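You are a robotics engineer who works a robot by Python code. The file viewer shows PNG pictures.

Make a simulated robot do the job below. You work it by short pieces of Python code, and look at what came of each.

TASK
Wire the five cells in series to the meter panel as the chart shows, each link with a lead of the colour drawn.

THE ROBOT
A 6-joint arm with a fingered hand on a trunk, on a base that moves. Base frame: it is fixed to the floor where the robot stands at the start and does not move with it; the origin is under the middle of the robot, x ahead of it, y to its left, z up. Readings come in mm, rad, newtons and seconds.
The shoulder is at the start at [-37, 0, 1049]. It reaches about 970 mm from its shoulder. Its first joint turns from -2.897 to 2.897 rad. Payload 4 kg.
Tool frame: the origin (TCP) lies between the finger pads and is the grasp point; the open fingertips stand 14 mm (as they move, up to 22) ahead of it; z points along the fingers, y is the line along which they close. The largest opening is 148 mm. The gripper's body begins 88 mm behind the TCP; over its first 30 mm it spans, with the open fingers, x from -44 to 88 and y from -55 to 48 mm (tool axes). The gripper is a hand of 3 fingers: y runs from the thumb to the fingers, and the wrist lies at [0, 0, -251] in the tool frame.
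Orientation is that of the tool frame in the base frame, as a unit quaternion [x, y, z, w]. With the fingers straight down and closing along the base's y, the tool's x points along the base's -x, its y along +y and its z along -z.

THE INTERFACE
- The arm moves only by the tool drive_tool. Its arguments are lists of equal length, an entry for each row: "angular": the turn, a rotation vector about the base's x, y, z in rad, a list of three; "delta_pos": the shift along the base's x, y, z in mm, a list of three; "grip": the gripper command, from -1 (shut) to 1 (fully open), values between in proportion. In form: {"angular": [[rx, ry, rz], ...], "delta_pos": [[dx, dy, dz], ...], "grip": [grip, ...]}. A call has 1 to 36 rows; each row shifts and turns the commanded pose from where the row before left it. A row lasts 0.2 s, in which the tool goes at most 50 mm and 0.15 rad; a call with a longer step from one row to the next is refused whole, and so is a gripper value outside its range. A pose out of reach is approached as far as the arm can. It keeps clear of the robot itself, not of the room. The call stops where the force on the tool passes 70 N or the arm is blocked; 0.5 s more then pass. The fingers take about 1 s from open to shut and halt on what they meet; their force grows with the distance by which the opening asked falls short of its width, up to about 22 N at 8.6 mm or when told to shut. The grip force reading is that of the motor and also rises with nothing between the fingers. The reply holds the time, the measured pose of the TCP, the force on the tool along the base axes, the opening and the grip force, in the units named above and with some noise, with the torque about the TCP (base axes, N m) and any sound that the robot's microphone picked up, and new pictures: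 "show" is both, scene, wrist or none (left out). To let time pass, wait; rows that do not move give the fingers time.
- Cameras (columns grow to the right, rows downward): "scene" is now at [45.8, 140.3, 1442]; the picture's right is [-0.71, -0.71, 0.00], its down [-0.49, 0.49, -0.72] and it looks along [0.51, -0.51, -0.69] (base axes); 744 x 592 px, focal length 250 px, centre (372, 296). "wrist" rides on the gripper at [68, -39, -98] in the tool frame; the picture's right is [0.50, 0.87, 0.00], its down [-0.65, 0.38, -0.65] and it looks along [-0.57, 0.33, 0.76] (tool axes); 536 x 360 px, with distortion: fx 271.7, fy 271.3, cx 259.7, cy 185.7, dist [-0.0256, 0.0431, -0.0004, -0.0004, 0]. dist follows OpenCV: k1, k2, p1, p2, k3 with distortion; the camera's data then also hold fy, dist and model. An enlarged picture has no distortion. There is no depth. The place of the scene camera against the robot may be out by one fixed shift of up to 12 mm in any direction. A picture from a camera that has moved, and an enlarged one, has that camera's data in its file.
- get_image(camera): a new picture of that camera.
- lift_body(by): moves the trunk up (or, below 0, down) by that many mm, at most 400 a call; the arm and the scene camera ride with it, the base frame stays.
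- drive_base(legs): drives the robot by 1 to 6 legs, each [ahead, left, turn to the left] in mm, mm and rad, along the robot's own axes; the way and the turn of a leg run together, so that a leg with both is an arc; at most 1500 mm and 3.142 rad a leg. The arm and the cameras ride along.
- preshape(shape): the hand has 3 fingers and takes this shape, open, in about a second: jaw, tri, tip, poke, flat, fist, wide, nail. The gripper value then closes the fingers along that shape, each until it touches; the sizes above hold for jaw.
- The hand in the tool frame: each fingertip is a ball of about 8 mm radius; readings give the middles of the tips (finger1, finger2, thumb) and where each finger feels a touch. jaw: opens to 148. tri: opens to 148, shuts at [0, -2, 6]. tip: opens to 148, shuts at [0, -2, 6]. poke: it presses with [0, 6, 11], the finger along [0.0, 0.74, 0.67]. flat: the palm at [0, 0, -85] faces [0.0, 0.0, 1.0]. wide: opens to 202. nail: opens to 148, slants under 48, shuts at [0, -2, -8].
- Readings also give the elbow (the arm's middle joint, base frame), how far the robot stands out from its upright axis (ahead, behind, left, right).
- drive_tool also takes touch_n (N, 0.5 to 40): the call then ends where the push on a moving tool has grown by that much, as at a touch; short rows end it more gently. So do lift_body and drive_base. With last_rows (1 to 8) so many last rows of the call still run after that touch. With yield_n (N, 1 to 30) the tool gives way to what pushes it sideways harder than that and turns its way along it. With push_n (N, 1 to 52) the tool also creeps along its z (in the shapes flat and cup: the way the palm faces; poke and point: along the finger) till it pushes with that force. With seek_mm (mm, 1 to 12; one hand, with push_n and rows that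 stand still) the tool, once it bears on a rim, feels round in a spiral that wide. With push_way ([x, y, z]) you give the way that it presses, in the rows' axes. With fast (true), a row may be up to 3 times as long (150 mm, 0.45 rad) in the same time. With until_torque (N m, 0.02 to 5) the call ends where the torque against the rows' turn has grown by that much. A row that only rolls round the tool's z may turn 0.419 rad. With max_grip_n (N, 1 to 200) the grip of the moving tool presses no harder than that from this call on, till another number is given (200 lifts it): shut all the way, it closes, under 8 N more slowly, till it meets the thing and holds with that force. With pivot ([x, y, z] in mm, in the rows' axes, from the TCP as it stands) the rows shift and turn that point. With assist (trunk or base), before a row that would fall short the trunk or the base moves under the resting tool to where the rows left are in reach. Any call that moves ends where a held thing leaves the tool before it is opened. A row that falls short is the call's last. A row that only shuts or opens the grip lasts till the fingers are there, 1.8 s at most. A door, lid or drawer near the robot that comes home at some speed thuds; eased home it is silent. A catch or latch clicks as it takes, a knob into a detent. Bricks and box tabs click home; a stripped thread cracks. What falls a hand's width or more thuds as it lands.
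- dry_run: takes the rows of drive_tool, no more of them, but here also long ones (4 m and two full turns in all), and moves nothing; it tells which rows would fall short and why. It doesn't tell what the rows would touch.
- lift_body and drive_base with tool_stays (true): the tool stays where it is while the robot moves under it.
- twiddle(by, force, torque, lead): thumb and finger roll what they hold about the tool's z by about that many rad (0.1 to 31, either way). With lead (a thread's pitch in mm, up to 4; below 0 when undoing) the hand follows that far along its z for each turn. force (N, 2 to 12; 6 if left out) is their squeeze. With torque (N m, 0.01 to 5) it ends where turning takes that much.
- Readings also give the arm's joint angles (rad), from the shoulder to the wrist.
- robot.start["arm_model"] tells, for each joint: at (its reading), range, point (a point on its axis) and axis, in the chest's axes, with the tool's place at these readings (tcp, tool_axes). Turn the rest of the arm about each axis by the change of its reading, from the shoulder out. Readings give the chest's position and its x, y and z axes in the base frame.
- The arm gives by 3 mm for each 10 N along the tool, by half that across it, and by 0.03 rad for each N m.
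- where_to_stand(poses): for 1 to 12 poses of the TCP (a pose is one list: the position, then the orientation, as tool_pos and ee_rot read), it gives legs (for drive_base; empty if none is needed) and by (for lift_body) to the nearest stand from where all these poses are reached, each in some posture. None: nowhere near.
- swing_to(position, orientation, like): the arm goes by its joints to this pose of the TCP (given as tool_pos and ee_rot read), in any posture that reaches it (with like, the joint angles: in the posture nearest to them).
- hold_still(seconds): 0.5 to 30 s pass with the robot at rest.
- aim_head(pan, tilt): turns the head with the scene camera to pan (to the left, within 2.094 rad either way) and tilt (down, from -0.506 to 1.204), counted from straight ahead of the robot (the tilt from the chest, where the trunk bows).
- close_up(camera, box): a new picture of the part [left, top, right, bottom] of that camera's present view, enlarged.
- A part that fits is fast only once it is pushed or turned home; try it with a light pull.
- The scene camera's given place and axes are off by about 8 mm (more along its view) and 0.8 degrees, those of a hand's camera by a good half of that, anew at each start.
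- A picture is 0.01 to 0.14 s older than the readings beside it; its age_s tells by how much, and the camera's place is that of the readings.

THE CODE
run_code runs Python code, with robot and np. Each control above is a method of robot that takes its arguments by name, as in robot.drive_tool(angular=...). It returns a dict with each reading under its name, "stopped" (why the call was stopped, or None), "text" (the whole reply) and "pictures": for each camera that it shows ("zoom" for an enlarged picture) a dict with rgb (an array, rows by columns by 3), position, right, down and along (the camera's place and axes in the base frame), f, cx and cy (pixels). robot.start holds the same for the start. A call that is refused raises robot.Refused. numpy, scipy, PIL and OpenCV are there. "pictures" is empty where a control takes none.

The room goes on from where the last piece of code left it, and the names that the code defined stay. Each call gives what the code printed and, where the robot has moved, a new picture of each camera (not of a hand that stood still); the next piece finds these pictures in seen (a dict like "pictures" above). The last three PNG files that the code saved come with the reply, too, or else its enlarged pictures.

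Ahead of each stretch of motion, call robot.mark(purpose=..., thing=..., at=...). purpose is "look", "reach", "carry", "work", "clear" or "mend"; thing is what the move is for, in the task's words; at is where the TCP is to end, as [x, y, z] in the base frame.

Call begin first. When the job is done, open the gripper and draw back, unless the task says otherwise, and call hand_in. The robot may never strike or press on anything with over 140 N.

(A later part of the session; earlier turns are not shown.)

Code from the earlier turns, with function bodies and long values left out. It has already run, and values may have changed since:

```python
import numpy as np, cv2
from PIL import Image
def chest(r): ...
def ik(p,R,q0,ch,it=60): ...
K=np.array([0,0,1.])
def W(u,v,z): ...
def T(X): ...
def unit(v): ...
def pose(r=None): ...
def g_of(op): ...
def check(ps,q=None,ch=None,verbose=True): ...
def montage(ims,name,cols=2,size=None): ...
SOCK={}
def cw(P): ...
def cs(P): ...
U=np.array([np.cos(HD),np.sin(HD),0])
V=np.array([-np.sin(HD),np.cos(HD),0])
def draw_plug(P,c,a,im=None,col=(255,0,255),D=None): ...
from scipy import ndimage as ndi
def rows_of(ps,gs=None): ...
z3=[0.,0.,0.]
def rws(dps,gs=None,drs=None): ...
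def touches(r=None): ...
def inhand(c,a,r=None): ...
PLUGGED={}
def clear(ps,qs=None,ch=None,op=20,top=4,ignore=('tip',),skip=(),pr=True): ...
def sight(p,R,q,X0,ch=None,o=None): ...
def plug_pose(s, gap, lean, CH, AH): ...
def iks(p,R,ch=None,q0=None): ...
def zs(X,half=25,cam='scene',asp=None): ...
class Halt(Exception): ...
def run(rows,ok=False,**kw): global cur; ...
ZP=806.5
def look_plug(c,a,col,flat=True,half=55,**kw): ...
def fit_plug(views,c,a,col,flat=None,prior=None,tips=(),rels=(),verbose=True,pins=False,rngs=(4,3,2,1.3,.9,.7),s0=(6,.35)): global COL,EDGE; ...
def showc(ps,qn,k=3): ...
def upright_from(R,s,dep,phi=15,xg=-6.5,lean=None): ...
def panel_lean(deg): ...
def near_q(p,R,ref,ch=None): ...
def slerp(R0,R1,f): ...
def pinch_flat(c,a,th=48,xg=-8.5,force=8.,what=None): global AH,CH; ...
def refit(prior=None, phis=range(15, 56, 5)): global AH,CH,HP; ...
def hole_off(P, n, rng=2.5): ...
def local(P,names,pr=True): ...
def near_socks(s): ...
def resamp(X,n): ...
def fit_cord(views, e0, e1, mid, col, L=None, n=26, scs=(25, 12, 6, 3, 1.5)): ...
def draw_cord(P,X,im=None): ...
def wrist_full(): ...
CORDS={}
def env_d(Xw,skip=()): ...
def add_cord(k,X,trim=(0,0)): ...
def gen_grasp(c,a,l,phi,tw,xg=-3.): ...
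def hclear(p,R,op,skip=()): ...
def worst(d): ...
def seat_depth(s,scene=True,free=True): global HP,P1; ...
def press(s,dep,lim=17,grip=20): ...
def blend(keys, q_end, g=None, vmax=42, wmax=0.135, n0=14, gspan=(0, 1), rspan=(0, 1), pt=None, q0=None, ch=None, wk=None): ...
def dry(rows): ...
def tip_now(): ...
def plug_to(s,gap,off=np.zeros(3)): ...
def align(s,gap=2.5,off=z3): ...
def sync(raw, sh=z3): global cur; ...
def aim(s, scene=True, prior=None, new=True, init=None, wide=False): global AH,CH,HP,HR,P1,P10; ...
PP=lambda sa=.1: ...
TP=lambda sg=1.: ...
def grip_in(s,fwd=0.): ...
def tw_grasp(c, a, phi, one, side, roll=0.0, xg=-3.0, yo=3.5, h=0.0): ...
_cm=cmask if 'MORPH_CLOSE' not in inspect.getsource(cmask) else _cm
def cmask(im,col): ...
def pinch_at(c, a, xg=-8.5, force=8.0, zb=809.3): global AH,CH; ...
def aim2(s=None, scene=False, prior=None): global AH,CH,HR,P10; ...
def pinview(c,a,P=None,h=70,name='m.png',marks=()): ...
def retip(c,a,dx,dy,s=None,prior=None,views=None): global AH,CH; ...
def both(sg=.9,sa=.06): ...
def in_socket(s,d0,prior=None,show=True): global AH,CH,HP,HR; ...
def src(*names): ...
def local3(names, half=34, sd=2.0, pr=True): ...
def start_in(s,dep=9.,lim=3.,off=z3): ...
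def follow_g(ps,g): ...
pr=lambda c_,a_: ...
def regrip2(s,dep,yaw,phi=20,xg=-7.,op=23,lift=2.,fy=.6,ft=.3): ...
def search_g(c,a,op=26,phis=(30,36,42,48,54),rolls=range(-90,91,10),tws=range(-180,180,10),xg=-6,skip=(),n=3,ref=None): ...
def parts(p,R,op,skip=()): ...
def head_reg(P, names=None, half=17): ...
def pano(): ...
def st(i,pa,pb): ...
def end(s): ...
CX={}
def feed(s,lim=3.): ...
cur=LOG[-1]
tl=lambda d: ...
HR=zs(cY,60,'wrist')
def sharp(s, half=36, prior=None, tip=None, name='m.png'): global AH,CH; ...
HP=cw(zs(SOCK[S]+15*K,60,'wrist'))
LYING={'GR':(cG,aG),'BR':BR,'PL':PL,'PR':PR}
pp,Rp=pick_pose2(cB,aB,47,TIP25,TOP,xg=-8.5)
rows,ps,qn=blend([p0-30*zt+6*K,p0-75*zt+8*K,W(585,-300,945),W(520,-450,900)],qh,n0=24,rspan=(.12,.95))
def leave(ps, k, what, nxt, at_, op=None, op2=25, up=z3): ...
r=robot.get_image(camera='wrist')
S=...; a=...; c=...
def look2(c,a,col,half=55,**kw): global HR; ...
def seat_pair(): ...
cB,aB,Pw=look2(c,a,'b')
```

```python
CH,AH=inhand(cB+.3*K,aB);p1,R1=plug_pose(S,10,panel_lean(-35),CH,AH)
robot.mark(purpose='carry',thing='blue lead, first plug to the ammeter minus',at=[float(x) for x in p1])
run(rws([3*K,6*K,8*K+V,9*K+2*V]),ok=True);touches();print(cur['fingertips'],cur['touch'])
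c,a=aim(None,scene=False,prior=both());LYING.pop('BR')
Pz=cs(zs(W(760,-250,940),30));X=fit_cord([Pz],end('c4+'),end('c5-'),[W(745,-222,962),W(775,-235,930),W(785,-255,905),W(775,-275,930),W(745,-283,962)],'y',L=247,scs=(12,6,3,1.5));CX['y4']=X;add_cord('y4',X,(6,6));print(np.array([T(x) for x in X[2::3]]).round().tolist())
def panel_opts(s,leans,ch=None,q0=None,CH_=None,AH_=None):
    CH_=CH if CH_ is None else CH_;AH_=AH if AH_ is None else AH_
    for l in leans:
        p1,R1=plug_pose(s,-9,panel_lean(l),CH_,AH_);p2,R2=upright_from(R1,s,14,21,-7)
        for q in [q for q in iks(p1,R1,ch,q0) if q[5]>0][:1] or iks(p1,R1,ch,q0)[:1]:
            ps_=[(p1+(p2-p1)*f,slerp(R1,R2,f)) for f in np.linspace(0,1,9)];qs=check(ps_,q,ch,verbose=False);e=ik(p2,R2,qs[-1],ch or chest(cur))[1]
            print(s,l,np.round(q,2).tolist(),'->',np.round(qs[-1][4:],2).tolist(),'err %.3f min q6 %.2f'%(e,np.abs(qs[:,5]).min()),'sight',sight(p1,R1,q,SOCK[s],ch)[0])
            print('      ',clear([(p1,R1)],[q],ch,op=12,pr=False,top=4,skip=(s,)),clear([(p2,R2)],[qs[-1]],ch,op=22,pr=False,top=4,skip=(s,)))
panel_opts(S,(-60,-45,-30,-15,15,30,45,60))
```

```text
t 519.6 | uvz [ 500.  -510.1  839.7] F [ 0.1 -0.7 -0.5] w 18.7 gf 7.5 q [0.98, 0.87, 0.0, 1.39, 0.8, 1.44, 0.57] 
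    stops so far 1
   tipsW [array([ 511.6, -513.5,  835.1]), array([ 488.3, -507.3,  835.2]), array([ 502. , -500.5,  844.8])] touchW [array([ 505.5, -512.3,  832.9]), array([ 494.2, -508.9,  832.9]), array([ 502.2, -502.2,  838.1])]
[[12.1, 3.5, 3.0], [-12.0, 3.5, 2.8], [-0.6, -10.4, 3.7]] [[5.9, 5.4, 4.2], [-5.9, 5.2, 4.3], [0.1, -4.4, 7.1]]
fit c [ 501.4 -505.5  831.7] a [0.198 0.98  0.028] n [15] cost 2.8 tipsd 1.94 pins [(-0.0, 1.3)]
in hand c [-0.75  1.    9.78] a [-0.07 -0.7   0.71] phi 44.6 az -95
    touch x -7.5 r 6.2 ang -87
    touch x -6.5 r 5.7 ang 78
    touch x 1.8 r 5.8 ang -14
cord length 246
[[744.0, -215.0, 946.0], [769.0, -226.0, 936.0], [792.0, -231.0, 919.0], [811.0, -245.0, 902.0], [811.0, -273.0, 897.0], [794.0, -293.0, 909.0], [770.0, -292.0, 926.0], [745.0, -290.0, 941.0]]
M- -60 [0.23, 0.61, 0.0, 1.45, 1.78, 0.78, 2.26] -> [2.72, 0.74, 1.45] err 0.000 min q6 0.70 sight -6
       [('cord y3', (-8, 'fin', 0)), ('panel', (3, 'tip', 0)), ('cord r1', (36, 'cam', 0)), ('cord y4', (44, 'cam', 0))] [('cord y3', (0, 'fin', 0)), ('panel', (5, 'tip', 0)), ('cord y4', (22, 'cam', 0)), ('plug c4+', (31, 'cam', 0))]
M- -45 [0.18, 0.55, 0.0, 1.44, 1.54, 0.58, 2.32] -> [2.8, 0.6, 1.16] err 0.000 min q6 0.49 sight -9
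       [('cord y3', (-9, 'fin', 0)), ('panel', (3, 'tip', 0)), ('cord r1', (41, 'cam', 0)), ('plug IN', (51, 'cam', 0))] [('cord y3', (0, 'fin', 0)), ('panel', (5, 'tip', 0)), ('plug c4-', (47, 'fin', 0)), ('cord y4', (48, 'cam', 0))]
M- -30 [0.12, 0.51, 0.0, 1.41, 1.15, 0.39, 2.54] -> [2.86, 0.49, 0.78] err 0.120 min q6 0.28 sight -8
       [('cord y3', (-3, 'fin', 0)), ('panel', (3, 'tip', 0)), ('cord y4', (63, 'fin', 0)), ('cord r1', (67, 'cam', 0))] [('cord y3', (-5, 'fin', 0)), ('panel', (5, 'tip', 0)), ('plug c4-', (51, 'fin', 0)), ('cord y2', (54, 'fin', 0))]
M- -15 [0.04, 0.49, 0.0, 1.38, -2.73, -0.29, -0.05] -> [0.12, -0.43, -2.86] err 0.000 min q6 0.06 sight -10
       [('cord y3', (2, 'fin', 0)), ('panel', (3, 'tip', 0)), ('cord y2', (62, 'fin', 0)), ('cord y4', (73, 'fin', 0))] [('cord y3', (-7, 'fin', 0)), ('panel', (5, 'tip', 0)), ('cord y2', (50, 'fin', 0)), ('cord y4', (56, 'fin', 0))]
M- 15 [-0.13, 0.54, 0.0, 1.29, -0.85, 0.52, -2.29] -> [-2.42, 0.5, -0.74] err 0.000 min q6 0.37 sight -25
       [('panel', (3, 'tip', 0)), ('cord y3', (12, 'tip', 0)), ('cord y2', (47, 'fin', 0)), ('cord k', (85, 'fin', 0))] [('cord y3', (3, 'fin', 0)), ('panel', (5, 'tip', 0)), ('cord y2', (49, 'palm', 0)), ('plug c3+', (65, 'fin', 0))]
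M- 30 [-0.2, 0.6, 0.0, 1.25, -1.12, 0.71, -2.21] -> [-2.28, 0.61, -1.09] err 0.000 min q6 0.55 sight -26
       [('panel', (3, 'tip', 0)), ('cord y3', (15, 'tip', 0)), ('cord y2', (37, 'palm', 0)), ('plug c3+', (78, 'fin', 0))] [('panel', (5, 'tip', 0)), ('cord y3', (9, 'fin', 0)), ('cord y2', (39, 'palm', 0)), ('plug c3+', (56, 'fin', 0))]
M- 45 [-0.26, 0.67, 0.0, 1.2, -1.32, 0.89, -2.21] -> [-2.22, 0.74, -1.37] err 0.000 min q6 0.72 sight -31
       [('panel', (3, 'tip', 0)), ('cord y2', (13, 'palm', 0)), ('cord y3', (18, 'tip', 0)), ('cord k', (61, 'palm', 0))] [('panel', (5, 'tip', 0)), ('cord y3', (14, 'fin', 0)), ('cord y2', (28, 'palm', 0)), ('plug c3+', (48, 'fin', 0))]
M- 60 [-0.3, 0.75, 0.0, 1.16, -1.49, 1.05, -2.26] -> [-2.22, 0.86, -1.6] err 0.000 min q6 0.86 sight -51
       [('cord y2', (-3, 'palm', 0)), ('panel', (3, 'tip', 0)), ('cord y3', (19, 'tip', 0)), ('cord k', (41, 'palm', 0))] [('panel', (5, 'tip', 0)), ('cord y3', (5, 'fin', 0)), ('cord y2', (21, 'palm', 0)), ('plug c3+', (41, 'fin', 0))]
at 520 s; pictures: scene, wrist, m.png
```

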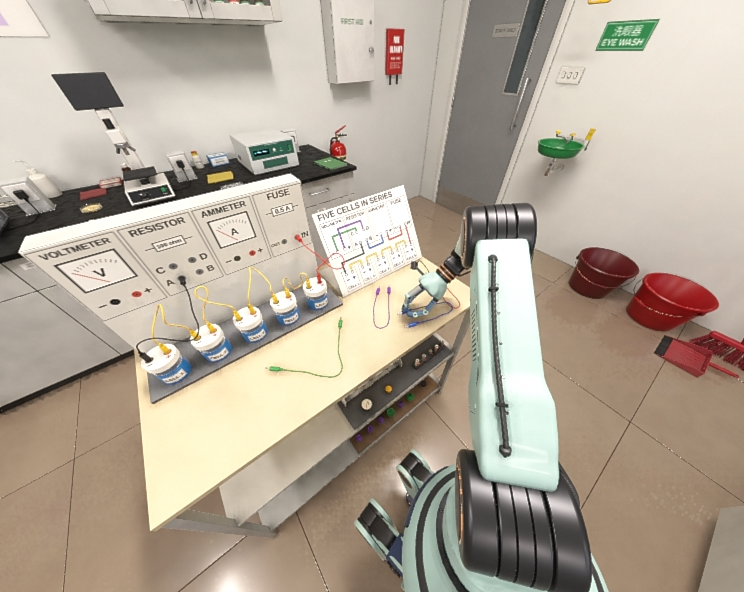

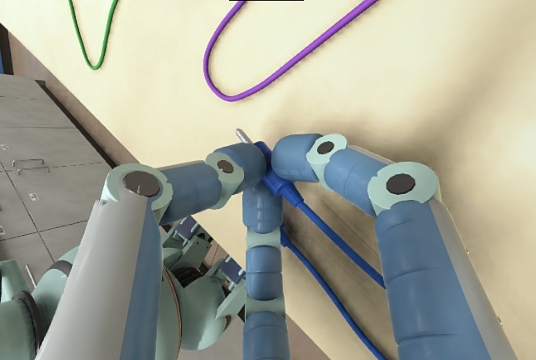

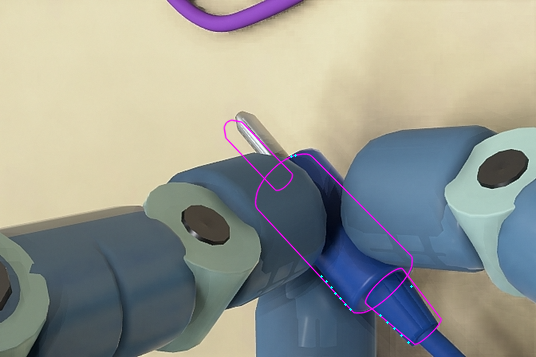

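```python
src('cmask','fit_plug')
g=HP['rgb'].astype(float)
for nm,(x,y) in dict(plug=(350,270),plugdark=(320,190),plug2=(335,245),relief=(410,315),fin=(290,230),fin2=(400,200),fin3=(300,330),fin4=(370,240),purple=(240,22)).items(): print(nm,g[y-1:y+2,x-1:x+2].mean((0,1)).round())
```

```text
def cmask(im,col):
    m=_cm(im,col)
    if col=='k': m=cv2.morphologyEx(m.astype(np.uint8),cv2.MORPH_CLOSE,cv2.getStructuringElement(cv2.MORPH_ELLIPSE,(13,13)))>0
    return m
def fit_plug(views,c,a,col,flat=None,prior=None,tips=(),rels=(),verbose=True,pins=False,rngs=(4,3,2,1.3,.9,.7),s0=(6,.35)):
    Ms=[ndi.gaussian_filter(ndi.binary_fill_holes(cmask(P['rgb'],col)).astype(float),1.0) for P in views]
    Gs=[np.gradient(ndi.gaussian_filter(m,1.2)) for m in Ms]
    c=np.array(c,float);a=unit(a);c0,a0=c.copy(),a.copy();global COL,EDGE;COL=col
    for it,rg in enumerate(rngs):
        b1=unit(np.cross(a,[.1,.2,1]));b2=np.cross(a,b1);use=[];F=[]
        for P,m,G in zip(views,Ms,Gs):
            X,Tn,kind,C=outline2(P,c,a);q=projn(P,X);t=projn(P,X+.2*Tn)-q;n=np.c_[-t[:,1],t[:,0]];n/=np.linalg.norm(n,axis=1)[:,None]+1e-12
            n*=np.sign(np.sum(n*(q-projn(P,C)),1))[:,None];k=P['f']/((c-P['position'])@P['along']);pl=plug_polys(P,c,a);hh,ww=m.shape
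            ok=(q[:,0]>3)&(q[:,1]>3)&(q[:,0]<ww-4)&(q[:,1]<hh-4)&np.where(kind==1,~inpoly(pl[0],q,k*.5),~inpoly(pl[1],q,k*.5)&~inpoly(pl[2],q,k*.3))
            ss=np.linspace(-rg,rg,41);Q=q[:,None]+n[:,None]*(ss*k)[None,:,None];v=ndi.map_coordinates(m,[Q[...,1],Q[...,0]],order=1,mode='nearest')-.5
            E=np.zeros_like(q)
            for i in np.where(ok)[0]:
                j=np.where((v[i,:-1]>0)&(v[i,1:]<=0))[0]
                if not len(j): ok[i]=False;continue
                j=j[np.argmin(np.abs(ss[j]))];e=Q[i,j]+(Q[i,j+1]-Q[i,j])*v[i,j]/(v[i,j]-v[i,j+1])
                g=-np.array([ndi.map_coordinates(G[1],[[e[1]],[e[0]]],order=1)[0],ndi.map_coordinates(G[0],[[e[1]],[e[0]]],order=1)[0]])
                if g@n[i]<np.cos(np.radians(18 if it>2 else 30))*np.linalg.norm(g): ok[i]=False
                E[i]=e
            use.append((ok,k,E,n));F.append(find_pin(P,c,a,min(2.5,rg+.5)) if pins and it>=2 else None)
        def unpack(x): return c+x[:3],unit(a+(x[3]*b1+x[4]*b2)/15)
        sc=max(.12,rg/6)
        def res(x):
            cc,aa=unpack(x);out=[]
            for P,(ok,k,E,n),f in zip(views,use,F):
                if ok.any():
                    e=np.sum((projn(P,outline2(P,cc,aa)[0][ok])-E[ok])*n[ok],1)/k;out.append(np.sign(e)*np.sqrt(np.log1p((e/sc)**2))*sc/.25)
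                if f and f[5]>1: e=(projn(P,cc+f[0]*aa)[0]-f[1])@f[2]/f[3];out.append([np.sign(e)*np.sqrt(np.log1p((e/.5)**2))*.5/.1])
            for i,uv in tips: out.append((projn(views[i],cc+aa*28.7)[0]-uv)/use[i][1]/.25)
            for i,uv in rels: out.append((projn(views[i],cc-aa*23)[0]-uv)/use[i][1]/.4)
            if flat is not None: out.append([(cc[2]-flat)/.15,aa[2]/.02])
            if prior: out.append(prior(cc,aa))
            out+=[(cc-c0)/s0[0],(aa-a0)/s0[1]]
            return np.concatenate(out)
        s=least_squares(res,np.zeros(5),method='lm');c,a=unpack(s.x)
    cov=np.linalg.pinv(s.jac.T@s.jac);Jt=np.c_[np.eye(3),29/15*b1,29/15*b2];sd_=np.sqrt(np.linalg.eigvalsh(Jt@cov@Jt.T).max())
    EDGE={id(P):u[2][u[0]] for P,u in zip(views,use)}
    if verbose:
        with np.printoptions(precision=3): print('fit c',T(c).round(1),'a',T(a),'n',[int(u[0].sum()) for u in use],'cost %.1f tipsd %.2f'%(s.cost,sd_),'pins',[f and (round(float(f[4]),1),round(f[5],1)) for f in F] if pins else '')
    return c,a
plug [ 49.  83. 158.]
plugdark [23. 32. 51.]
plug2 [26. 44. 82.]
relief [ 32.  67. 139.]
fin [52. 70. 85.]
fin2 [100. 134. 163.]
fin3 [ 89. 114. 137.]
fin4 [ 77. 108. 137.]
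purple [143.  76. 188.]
at 520 s; pictures: none, as the robot has not moved
```

```python
_cm_old=_cm
def _cm(im,col):
    if col=='b':
        g=ndi.gaussian_filter(im.astype(float),(.8,.8,0));R_,G_,B_=g[...,0],g[...,1],g[...,2]
        m=(G_<.695*B_)&(R_<G_+4)&(B_>26)
        return cv2.morphologyEx(m.astype(np.uint8),cv2.MORPH_OPEN,np.ones((3,3),np.uint8))>0
    return _cm_old(im,col)
CH=np.array([.2,1.2,10.]);AH=unit([0,-.69,.72]);c,a=aim(None,scene=False,prior=both(),new=False)
Image.fromarray((cmask(HP['rgb'],'b')*255).astype(np.uint8)).save('a.png')
p1,R1=plug_pose(S,10,panel_lean(30),CH,AH);q1=near_q(p1,R1,[-.2,.6,0,1.25,2.02,-.71,.93]);print(q1.round(2))
keys=[W(503,-495,900),W(510,-440,1080),W(535,-320,1185),W(580,-170,1192),W(640,-138,1170),W(735,-134,1085),W(785,-134,1026)]
rows,ps,qn=blend(keys,q1,pt=CH,wmax=.12,vmax=36,rspan=(0.03,.8),n0=28,wk=[[1.25,.45,.7],[1.45,-.2,.78]])
showc(ps,qn,2);clear(ps[2:],qn[2:],op=12);print(len(ps));ok=dry(rows)
```

```text
fit c [ 501.9 -505.9  831.4] a [ 0.252  0.968 -0.014] n [33] cost 5.2 tipsd 1.33 pins [(0.1, 3.3)]
in hand c [-0.2   1.35  9.76] a [-0.01 -0.67  0.74] phi 42.0 az -91
    touch x -6.9 r 6.1 ang -84
    touch x -6.6 r 5.8 ang 82
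    touch x 1.9 r 6.1 ang -4
[-0.2  0.5  0.   1.4  1.9 -0.7  1. ]
0 [ 502. -506.  831.] [ 0.25  0.97 -0.01] [0.98 0.87 0.   1.39 0.8  1.44 0.57]
2 [ 502. -499.  872.] [ 0.29  0.96 -0.05] [0.98 0.75 0.   1.49 0.82 1.4  0.57]
4 [ 502. -489.  926.] [ 0.46  0.88 -0.14] [1.   0.5  0.   1.74 0.92 1.21 0.6 ]
6 [ 504. -475.  984.] [ 0.6   0.77 -0.21] [0.98 0.25 0.   1.93 1.01 1.03 0.62]
8 [ 507. -457. 1041.] [ 0.72  0.64 -0.25] [0.94 0.01 0.   2.09 1.1  0.83 0.65]
10 [ 511. -427. 1099.] [ 0.82  0.52 -0.23] [ 0.82 -0.22  0.    2.21  1.19  0.6   0.68]
12 [ 520. -383. 1151.] [ 0.87  0.47 -0.15] [ 0.65 -0.38  0.    2.28  1.27  0.39  0.71]
14 [ 533. -324. 1184.] [ 0.88  0.47 -0.07] [ 0.4  -0.47  0.    2.31  1.34  0.14  0.73]
16 [ 548. -257. 1189.] [ 0.87  0.5  -0.02] [ 0.12 -0.46  0.    2.31  1.41 -0.1   0.76]
18 [ 568. -191. 1192.] [0.87 0.5  0.04] [-0.12 -0.39  0.    2.25  1.5  -0.29  0.8 ]
20 [ 614. -145. 1182.] [0.93 0.37 0.07] [-0.26 -0.2   0.    2.07  1.66 -0.48  0.89]
22 [ 658. -137. 1158.] [0.98 0.19 0.07] [-0.29 -0.03  0.    1.89  1.8  -0.6   0.97]
24 [ 705. -134. 1117.] [1.   0.06 0.04] [-0.27  0.16  0.    1.72  1.88 -0.66  1.02]
26 [ 751. -134. 1065.] [1.   0.03 0.  ] [-0.24  0.33  0.    1.59  1.88 -0.66  1.02]
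28 [ 795. -134. 1020.] [ 1.    0.01 -0.01] [-0.22  0.5   0.    1.43  1.88 -0.66  1.02]
29 [ 805. -134. 1014.] [ 1. -0.  0.] [-0.21  0.53  0.    1.39  1.88 -0.66  1.02]
pin clearance [(43, 'table'), (64, 'panel'), (65, 'cord y3')]
clear [('cord y3', (9, 'tip', 27)), ('panel', (22, 'tip', 27)), ('cord y2', (39, 'palm', 27)), ('plug c3+', (66, 'fin', 27))]
30
dry: would fall short: row 12, 13, 14, 15, 16, 17, 18, 19, 28 (row 12: the arm would meet the robot's body; short by 33.0 mm and 0.07 rad; anothe
at 520 s; pictures: scene, wrist, m.png, a.png
```

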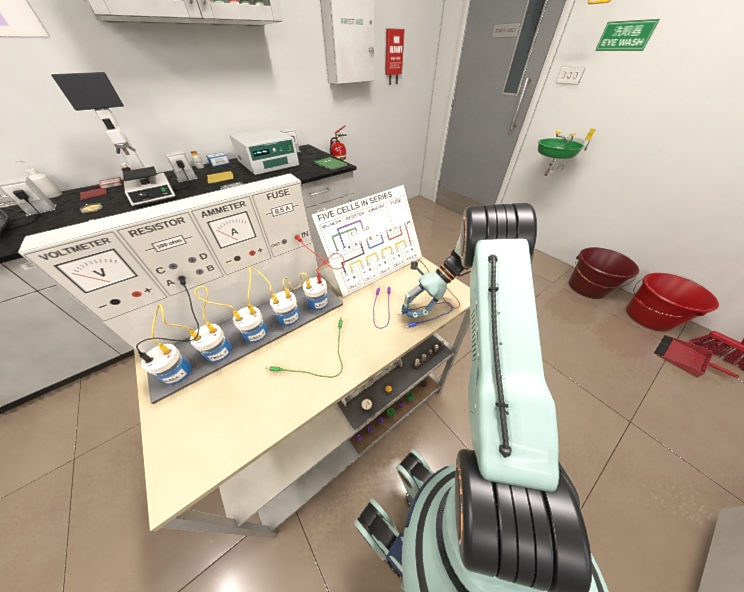

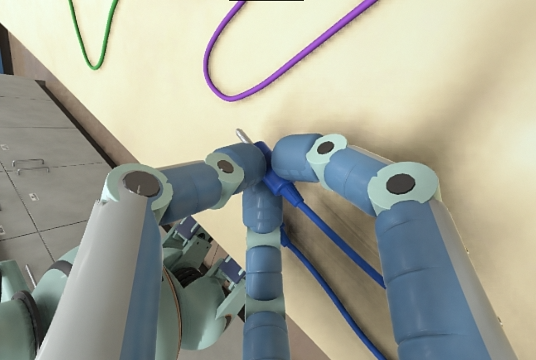

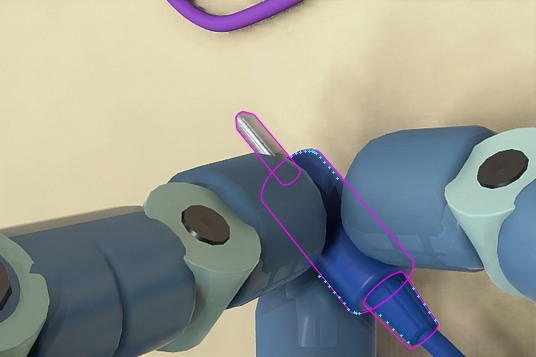

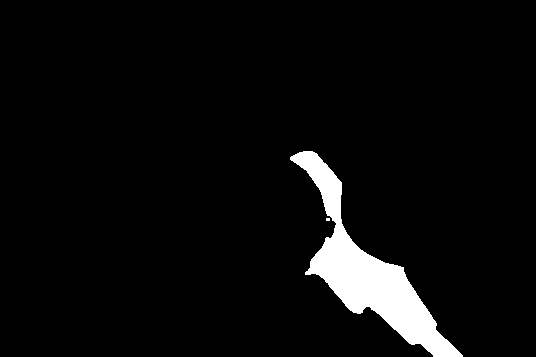

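```python
import inspect, types
g=globals()
fs=[k for k,v in g.items() if isinstance(v,types.FunctionType) and not k.startswith('_')]
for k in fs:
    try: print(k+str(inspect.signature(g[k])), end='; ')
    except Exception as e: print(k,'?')
print()
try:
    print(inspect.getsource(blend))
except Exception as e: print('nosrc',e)
r=robot.get_image(camera='scene'); 
from PIL import Image
Image.fromarray(r['pictures']['scene']['rgb']).resize((1488,1184)).save('s.png')
r=robot.get_image(camera='wrist'); 
Image.fromarray(r['pictures']['wrist']['rgb']).resize((1072,720)).save('w.png')
print(r['text'])
```

```text
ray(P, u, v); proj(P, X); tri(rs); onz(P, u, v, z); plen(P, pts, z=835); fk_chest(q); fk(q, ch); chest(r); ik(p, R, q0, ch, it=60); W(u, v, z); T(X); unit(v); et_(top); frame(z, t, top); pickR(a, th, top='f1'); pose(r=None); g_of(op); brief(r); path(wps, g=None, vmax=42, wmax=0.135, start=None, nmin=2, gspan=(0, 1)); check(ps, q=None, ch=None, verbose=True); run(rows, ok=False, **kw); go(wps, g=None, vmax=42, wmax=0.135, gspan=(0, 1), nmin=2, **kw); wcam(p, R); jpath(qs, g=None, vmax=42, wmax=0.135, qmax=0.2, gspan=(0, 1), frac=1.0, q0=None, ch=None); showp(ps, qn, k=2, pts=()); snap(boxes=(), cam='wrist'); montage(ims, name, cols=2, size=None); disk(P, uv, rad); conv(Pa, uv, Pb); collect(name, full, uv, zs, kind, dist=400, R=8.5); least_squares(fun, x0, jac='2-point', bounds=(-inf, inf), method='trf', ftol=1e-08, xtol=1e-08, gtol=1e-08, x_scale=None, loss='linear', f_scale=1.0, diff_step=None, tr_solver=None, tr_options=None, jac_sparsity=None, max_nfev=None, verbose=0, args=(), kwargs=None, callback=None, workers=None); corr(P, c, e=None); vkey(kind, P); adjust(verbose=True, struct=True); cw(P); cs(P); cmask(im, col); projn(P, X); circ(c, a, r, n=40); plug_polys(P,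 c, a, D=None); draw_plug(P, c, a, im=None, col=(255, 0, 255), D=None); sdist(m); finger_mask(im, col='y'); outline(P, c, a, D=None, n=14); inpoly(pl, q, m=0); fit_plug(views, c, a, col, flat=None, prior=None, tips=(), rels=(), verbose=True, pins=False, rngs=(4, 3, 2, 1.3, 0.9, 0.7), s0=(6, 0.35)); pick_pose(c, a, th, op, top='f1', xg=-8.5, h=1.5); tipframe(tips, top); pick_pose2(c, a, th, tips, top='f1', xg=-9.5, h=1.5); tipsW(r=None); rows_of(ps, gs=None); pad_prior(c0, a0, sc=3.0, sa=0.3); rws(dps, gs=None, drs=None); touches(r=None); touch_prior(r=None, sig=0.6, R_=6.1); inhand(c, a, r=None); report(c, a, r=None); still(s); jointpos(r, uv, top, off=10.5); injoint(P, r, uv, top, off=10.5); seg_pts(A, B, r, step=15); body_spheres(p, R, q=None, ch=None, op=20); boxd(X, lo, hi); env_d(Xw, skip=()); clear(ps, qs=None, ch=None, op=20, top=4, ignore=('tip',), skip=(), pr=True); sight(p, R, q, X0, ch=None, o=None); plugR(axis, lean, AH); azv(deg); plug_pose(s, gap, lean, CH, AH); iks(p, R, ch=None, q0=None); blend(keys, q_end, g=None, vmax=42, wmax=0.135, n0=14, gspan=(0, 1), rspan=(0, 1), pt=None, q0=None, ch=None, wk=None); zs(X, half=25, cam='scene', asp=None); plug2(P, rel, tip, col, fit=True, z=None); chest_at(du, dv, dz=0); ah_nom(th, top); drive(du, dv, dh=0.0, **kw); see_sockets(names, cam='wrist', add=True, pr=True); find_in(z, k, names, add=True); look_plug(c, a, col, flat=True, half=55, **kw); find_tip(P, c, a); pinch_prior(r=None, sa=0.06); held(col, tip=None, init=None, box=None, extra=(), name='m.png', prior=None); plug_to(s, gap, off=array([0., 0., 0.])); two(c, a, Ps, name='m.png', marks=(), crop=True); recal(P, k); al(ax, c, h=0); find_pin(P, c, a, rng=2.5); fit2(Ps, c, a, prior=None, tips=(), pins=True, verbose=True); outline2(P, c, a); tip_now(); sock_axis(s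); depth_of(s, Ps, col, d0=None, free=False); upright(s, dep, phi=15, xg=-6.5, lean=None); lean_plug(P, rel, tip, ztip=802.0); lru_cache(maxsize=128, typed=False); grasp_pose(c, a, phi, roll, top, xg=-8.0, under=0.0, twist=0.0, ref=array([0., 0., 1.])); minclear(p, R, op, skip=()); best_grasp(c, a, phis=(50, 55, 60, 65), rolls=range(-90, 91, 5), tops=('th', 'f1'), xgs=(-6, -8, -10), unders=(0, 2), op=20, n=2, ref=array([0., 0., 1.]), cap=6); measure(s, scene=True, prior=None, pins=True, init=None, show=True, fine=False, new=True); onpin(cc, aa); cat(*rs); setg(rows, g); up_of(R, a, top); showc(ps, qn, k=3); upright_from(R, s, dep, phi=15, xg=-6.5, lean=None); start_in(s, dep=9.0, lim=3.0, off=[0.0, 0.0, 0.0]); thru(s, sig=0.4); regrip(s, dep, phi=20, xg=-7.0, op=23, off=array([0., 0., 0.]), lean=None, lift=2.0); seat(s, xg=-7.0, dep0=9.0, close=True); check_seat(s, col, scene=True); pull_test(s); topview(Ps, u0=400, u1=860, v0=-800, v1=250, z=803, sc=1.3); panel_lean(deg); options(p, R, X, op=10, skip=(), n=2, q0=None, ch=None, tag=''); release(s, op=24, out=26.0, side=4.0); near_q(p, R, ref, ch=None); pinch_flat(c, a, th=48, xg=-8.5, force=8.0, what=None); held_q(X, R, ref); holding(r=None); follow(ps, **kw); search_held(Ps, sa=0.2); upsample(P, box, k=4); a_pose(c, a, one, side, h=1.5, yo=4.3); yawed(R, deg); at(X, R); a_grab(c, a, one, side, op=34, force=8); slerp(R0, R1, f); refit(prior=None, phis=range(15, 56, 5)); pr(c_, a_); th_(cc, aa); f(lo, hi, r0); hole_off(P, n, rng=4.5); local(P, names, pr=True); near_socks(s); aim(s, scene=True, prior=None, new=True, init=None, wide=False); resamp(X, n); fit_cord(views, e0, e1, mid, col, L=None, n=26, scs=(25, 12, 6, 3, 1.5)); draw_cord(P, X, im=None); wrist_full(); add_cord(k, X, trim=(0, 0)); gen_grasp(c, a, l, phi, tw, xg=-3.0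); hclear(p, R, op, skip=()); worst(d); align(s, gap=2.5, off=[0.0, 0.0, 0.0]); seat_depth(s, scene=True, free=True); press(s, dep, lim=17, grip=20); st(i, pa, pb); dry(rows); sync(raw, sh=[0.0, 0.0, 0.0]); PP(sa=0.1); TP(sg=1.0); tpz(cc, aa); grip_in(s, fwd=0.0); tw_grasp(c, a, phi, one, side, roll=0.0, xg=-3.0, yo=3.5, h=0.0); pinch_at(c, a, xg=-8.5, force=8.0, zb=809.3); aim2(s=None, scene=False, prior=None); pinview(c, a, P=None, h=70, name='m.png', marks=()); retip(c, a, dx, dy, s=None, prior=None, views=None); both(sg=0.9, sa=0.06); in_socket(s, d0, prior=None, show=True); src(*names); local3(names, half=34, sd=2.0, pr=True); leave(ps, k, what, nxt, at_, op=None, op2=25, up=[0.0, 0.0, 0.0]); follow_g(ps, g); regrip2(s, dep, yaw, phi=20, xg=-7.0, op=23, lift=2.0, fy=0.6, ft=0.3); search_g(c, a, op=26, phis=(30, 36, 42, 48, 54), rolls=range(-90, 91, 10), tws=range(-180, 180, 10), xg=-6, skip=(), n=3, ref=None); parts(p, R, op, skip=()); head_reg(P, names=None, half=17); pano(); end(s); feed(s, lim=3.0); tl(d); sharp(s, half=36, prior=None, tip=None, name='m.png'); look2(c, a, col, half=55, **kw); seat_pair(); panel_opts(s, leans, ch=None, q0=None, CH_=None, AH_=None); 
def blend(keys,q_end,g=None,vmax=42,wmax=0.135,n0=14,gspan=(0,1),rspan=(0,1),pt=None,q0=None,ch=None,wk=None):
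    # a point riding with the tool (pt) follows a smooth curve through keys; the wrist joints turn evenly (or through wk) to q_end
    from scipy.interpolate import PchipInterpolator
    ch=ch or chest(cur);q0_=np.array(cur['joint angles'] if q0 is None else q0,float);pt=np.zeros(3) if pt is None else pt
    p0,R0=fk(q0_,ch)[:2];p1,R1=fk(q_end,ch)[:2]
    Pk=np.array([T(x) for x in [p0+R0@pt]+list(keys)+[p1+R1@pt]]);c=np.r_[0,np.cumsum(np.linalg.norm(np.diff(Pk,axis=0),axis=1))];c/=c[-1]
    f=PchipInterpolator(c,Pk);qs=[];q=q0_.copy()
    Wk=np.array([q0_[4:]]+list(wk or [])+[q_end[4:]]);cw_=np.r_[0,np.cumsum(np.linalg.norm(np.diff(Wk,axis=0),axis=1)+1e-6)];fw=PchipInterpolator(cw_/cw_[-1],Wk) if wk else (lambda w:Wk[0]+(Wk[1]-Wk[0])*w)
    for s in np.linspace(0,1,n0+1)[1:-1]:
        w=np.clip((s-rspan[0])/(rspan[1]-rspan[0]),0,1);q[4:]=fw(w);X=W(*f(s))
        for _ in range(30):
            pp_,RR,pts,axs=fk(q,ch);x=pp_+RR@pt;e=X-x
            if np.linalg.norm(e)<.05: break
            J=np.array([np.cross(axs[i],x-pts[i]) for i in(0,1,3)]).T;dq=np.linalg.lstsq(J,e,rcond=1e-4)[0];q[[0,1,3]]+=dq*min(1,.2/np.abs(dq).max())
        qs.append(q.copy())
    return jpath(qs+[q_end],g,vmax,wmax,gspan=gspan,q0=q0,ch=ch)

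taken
at 520 s; pictures: s.png, w.png
```

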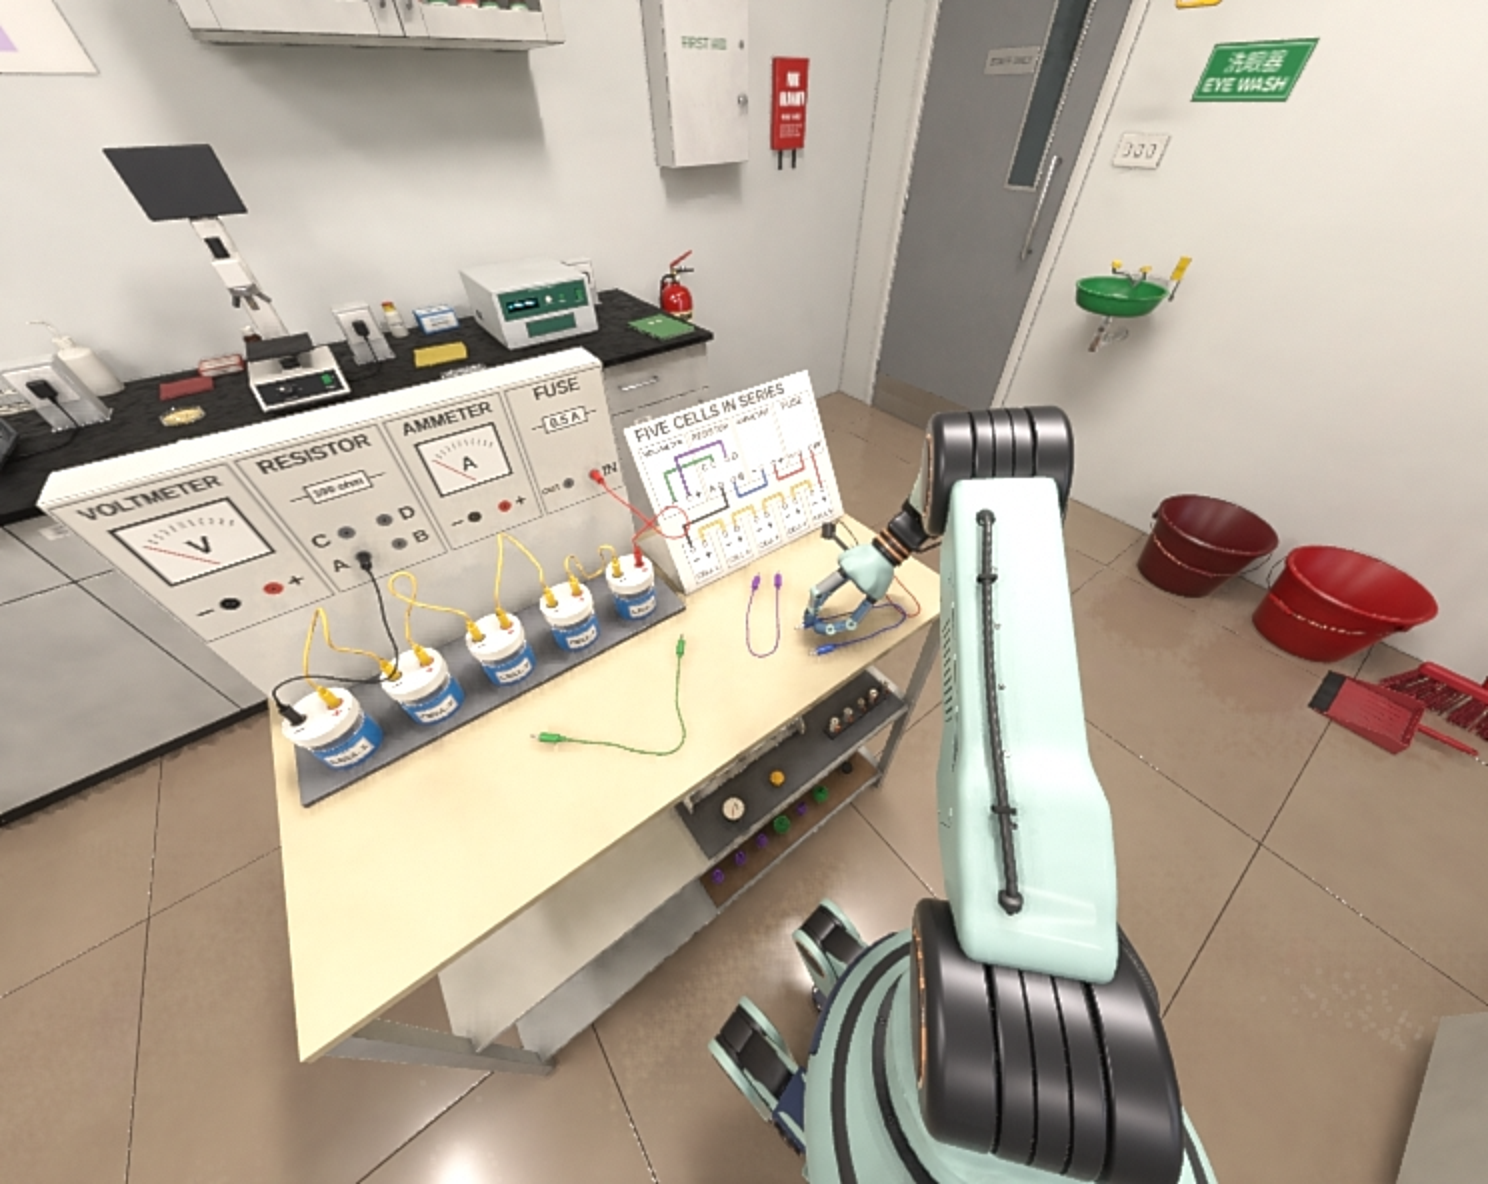

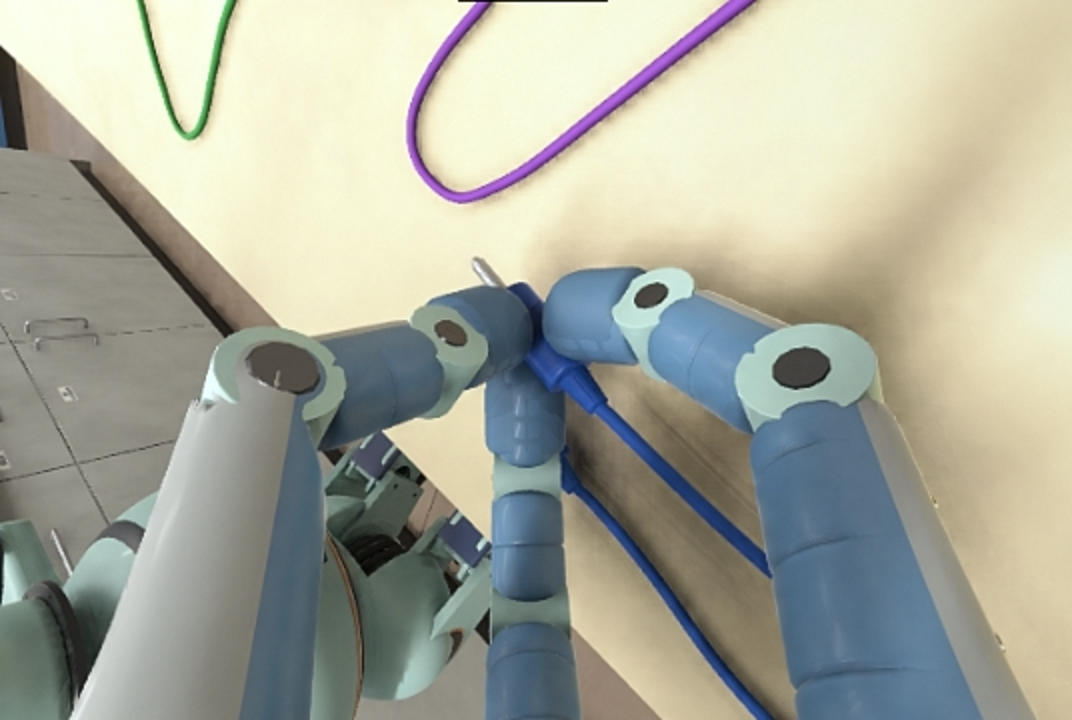

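```python
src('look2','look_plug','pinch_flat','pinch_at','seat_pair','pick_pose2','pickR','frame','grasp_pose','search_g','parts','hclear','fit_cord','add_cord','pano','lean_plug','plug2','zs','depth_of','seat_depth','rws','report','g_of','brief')
print(CORDS.keys() if isinstance(CORDS,dict) else type(CORDS)); print(PLUGGED); print({k:np.round(T(v),1) for k,v in SOCK.items()} if np.linalg.norm(list(SOCK.values())[0])>0 else '')
```

```text
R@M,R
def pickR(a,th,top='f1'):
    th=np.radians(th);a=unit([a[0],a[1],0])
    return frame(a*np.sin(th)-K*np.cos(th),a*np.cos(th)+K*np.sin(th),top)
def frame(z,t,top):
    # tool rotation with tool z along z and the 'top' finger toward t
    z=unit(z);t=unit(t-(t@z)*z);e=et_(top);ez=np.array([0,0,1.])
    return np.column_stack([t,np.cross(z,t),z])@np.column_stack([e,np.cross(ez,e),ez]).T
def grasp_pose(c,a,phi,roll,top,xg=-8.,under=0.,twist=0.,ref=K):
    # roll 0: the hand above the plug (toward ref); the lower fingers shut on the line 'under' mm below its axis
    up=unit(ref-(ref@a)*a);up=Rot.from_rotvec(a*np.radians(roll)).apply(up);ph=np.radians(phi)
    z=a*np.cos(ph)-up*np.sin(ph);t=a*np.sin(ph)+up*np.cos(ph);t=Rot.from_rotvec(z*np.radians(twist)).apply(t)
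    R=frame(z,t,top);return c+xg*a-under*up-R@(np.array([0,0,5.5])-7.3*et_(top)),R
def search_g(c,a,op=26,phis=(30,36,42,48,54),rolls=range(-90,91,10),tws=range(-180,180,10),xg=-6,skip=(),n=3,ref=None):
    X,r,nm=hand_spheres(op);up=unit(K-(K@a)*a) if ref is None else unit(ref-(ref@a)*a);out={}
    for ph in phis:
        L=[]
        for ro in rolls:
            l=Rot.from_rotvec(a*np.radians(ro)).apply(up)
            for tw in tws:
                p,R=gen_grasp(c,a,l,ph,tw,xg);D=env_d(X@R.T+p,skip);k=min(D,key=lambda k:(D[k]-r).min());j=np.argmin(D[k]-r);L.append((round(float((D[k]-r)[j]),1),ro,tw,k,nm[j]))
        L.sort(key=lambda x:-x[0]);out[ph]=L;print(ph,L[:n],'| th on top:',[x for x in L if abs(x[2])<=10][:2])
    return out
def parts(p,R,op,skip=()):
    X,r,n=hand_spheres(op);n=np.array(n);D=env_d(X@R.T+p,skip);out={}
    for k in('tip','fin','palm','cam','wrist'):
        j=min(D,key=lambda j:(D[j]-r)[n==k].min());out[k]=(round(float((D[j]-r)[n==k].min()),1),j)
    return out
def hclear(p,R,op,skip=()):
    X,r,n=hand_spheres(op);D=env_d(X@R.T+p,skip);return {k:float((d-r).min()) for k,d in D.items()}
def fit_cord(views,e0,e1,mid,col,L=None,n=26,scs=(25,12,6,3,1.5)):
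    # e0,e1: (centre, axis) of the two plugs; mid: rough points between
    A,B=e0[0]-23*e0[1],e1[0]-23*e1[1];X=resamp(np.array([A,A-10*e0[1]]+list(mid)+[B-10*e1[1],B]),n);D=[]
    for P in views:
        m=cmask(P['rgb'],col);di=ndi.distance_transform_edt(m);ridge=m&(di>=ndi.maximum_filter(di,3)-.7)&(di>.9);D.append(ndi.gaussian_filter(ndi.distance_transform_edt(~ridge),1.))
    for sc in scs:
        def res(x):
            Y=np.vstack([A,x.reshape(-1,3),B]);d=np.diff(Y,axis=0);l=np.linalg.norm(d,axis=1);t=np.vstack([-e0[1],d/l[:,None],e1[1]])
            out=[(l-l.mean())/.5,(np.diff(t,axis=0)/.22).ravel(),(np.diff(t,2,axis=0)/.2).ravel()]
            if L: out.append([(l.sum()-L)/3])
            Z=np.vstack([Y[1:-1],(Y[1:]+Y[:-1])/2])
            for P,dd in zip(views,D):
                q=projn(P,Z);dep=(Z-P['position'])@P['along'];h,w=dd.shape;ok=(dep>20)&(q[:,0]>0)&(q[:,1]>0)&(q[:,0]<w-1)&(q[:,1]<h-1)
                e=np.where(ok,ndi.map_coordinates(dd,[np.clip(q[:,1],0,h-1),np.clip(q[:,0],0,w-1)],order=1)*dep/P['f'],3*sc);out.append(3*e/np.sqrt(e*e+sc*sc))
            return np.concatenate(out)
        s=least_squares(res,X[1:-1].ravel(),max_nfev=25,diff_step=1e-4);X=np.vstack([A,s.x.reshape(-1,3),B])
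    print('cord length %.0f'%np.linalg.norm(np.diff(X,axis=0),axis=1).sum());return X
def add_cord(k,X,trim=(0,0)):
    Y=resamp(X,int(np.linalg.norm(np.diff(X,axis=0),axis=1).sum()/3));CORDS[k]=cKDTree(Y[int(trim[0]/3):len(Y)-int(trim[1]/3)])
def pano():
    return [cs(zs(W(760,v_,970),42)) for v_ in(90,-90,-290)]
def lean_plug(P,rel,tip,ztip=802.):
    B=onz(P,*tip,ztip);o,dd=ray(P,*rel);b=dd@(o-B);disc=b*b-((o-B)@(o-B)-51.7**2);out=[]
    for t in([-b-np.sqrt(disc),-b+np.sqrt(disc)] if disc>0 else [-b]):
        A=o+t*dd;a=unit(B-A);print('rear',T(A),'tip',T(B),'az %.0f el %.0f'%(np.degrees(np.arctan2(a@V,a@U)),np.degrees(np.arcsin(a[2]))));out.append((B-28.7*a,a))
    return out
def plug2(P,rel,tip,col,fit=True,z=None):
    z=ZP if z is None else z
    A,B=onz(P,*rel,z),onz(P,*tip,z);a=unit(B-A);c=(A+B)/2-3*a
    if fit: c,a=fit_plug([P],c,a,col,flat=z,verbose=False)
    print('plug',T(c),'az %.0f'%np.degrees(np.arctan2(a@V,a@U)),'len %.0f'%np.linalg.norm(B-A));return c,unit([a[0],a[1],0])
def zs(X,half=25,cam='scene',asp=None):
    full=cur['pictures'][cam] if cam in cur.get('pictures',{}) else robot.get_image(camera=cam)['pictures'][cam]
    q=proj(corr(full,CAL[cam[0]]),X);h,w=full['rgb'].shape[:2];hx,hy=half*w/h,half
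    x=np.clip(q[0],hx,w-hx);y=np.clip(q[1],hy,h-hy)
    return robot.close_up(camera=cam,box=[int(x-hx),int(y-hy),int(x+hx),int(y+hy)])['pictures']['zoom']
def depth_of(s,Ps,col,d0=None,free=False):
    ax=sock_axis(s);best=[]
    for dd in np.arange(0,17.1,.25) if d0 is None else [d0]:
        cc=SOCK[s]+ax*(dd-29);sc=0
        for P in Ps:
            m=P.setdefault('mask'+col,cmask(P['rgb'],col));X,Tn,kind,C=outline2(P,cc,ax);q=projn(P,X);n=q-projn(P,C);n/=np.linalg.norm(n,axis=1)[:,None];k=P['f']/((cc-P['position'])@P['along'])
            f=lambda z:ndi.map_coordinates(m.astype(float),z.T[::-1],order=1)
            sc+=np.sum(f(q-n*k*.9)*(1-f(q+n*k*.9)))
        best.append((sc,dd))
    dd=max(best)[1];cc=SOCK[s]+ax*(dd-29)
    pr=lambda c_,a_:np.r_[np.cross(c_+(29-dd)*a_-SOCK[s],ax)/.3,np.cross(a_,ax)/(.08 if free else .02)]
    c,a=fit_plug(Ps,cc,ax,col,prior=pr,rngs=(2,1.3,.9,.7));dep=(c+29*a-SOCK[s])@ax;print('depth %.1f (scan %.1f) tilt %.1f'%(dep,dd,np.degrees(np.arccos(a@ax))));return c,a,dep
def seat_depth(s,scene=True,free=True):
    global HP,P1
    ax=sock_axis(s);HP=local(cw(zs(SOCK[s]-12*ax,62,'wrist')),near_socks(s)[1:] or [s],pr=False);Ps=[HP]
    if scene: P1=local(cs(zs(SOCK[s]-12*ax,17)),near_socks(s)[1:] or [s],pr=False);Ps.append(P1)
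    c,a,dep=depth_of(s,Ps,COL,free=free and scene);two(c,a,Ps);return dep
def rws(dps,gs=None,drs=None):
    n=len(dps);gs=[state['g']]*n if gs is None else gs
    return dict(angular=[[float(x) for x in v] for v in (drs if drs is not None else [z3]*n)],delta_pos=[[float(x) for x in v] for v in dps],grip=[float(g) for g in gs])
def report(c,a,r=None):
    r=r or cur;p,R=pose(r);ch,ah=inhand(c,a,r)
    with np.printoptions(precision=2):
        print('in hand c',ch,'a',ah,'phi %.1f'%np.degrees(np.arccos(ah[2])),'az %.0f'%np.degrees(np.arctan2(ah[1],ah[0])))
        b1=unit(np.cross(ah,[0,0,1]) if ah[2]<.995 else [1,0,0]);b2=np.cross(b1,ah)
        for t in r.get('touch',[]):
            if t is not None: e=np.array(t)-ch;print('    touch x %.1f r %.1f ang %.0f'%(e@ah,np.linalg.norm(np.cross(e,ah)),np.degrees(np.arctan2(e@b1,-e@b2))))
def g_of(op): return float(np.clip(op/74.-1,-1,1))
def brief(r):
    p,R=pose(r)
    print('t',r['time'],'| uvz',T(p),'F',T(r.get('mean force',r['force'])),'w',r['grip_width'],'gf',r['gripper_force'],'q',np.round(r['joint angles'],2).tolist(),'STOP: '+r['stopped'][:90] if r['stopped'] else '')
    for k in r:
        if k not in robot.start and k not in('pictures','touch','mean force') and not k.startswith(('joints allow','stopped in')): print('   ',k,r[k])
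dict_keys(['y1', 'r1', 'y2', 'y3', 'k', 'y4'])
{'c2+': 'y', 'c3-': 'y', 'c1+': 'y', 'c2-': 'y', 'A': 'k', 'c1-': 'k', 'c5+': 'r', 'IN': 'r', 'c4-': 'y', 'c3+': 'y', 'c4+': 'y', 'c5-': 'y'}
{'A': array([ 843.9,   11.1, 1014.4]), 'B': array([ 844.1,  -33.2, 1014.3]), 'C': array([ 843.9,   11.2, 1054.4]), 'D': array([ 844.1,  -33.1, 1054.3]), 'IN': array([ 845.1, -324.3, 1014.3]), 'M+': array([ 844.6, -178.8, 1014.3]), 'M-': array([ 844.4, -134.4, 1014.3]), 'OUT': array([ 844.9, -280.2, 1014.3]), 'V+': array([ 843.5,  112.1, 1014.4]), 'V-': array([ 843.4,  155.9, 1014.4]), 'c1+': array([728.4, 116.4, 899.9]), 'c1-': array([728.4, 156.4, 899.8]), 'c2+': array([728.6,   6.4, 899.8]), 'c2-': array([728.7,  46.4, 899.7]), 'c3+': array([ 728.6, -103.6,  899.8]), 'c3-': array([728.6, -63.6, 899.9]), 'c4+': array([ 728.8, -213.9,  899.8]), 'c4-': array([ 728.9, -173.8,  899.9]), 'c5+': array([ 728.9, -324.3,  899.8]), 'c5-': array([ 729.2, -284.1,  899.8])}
at 520 s; pictures: none, as the robot has not moved
```

```python
showc(ps,qn,2)
t=robot.dry_run(**{k:v[:36] for k,v in rows.items()})['text'];print(t[:900])
z=robot.close_up(camera='scene',box=[305,180,435,300])['pictures']['zoom']
montage([cv2.resize(z['rgb'],None,fx=1.5,fy=1.5,interpolation=cv2.INTER_CUBIC)],'m.png',1)
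```

```text
0 [ 502. -506.  831.] [ 0.25  0.97 -0.01] [0.98 0.87 0.   1.39 0.8  1.44 0.57]
2 [ 502. -499.  872.] [ 0.29  0.96 -0.05] [0.98 0.75 0.   1.49 0.82 1.4  0.57]
4 [ 502. -489.  926.] [ 0.46  0.88 -0.14] [1.   0.5  0.   1.74 0.92 1.21 0.6 ]
6 [ 504. -475.  984.] [ 0.6   0.77 -0.21] [0.98 0.25 0.   1.93 1.01 1.03 0.62]
8 [ 507. -457. 1041.] [ 0.72  0.64 -0.25] [0.94 0.01 0.   2.09 1.1  0.83 0.65]
10 [ 511. -427. 1099.] [ 0.82  0.52 -0.23] [ 0.82 -0.22  0.    2.21  1.19  0.6   0.68]
12 [ 520. -383. 1151.] [ 0.87  0.47 -0.15] [ 0.65 -0.38  0.    2.28  1.27  0.39  0.71]
14 [ 533. -324. 1184.] [ 0.88  0.47 -0.07] [ 0.4  -0.47  0.    2.31  1.34  0.14  0.73]
16 [ 548. -257. 1189.] [ 0.87  0.5  -0.02] [ 0.12 -0.46  0.    2.31  1.41 -0.1   0.76]
18 [ 568. -191. 1192.] [0.87 0.5  0.04] [-0.12 -0.39  0.    2.25  1.5  -0.29  0.8 ]
20 [ 614. -145. 1182.] [0.93 0.37 0.07] [-0.26 -0.2   0.    2.07  1.66 -0.48  0.89]
22 [ 658. -137. 1158.] [0.98 0.19 0.07] [-0.29 -0.03  0.    1.89  1.8  -0.6   0.97]
24 [ 705. -134. 1117.] [1.   0.06 0.04] [-0.27  0.16  0.    1.72  1.88 -0.66  1.02]
26 [ 751. -134. 1065.] [1.   0.03 0.  ] [-0.24  0.33  0.    1.59  1.88 -0.66  1.02]
28 [ 795. -134. 1020.] [ 1.    0.01 -0.01] [-0.22  0.5   0.    1.43  1.88 -0.66  1.02]
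29 [ 805. -134. 1014.] [ 1. -0.  0.] [-0.21  0.53  0.    1.39  1.88 -0.66  1.02]
pin clearance [(43, 'table'), (64, 'panel'), (65, 'cord y3')]
would fall short: row 12, 13, 14, 15, 16, 17, 18, 19, 28 (row 12: the arm would meet the robot's body; short by 33.0 mm and 0.07 rad; another posture of the arm reaches the last pose; with assist the robot looks for a place from which the rows are in reach)
fingertips at the last pose, as now bent (base frame): [[774.0, -245.0, 1023.0], [776.0, -224.0, 1011.0], [785.0, -231.0, 1026.0]]
at 520 s; pictures: scene, wrist, m.png
```

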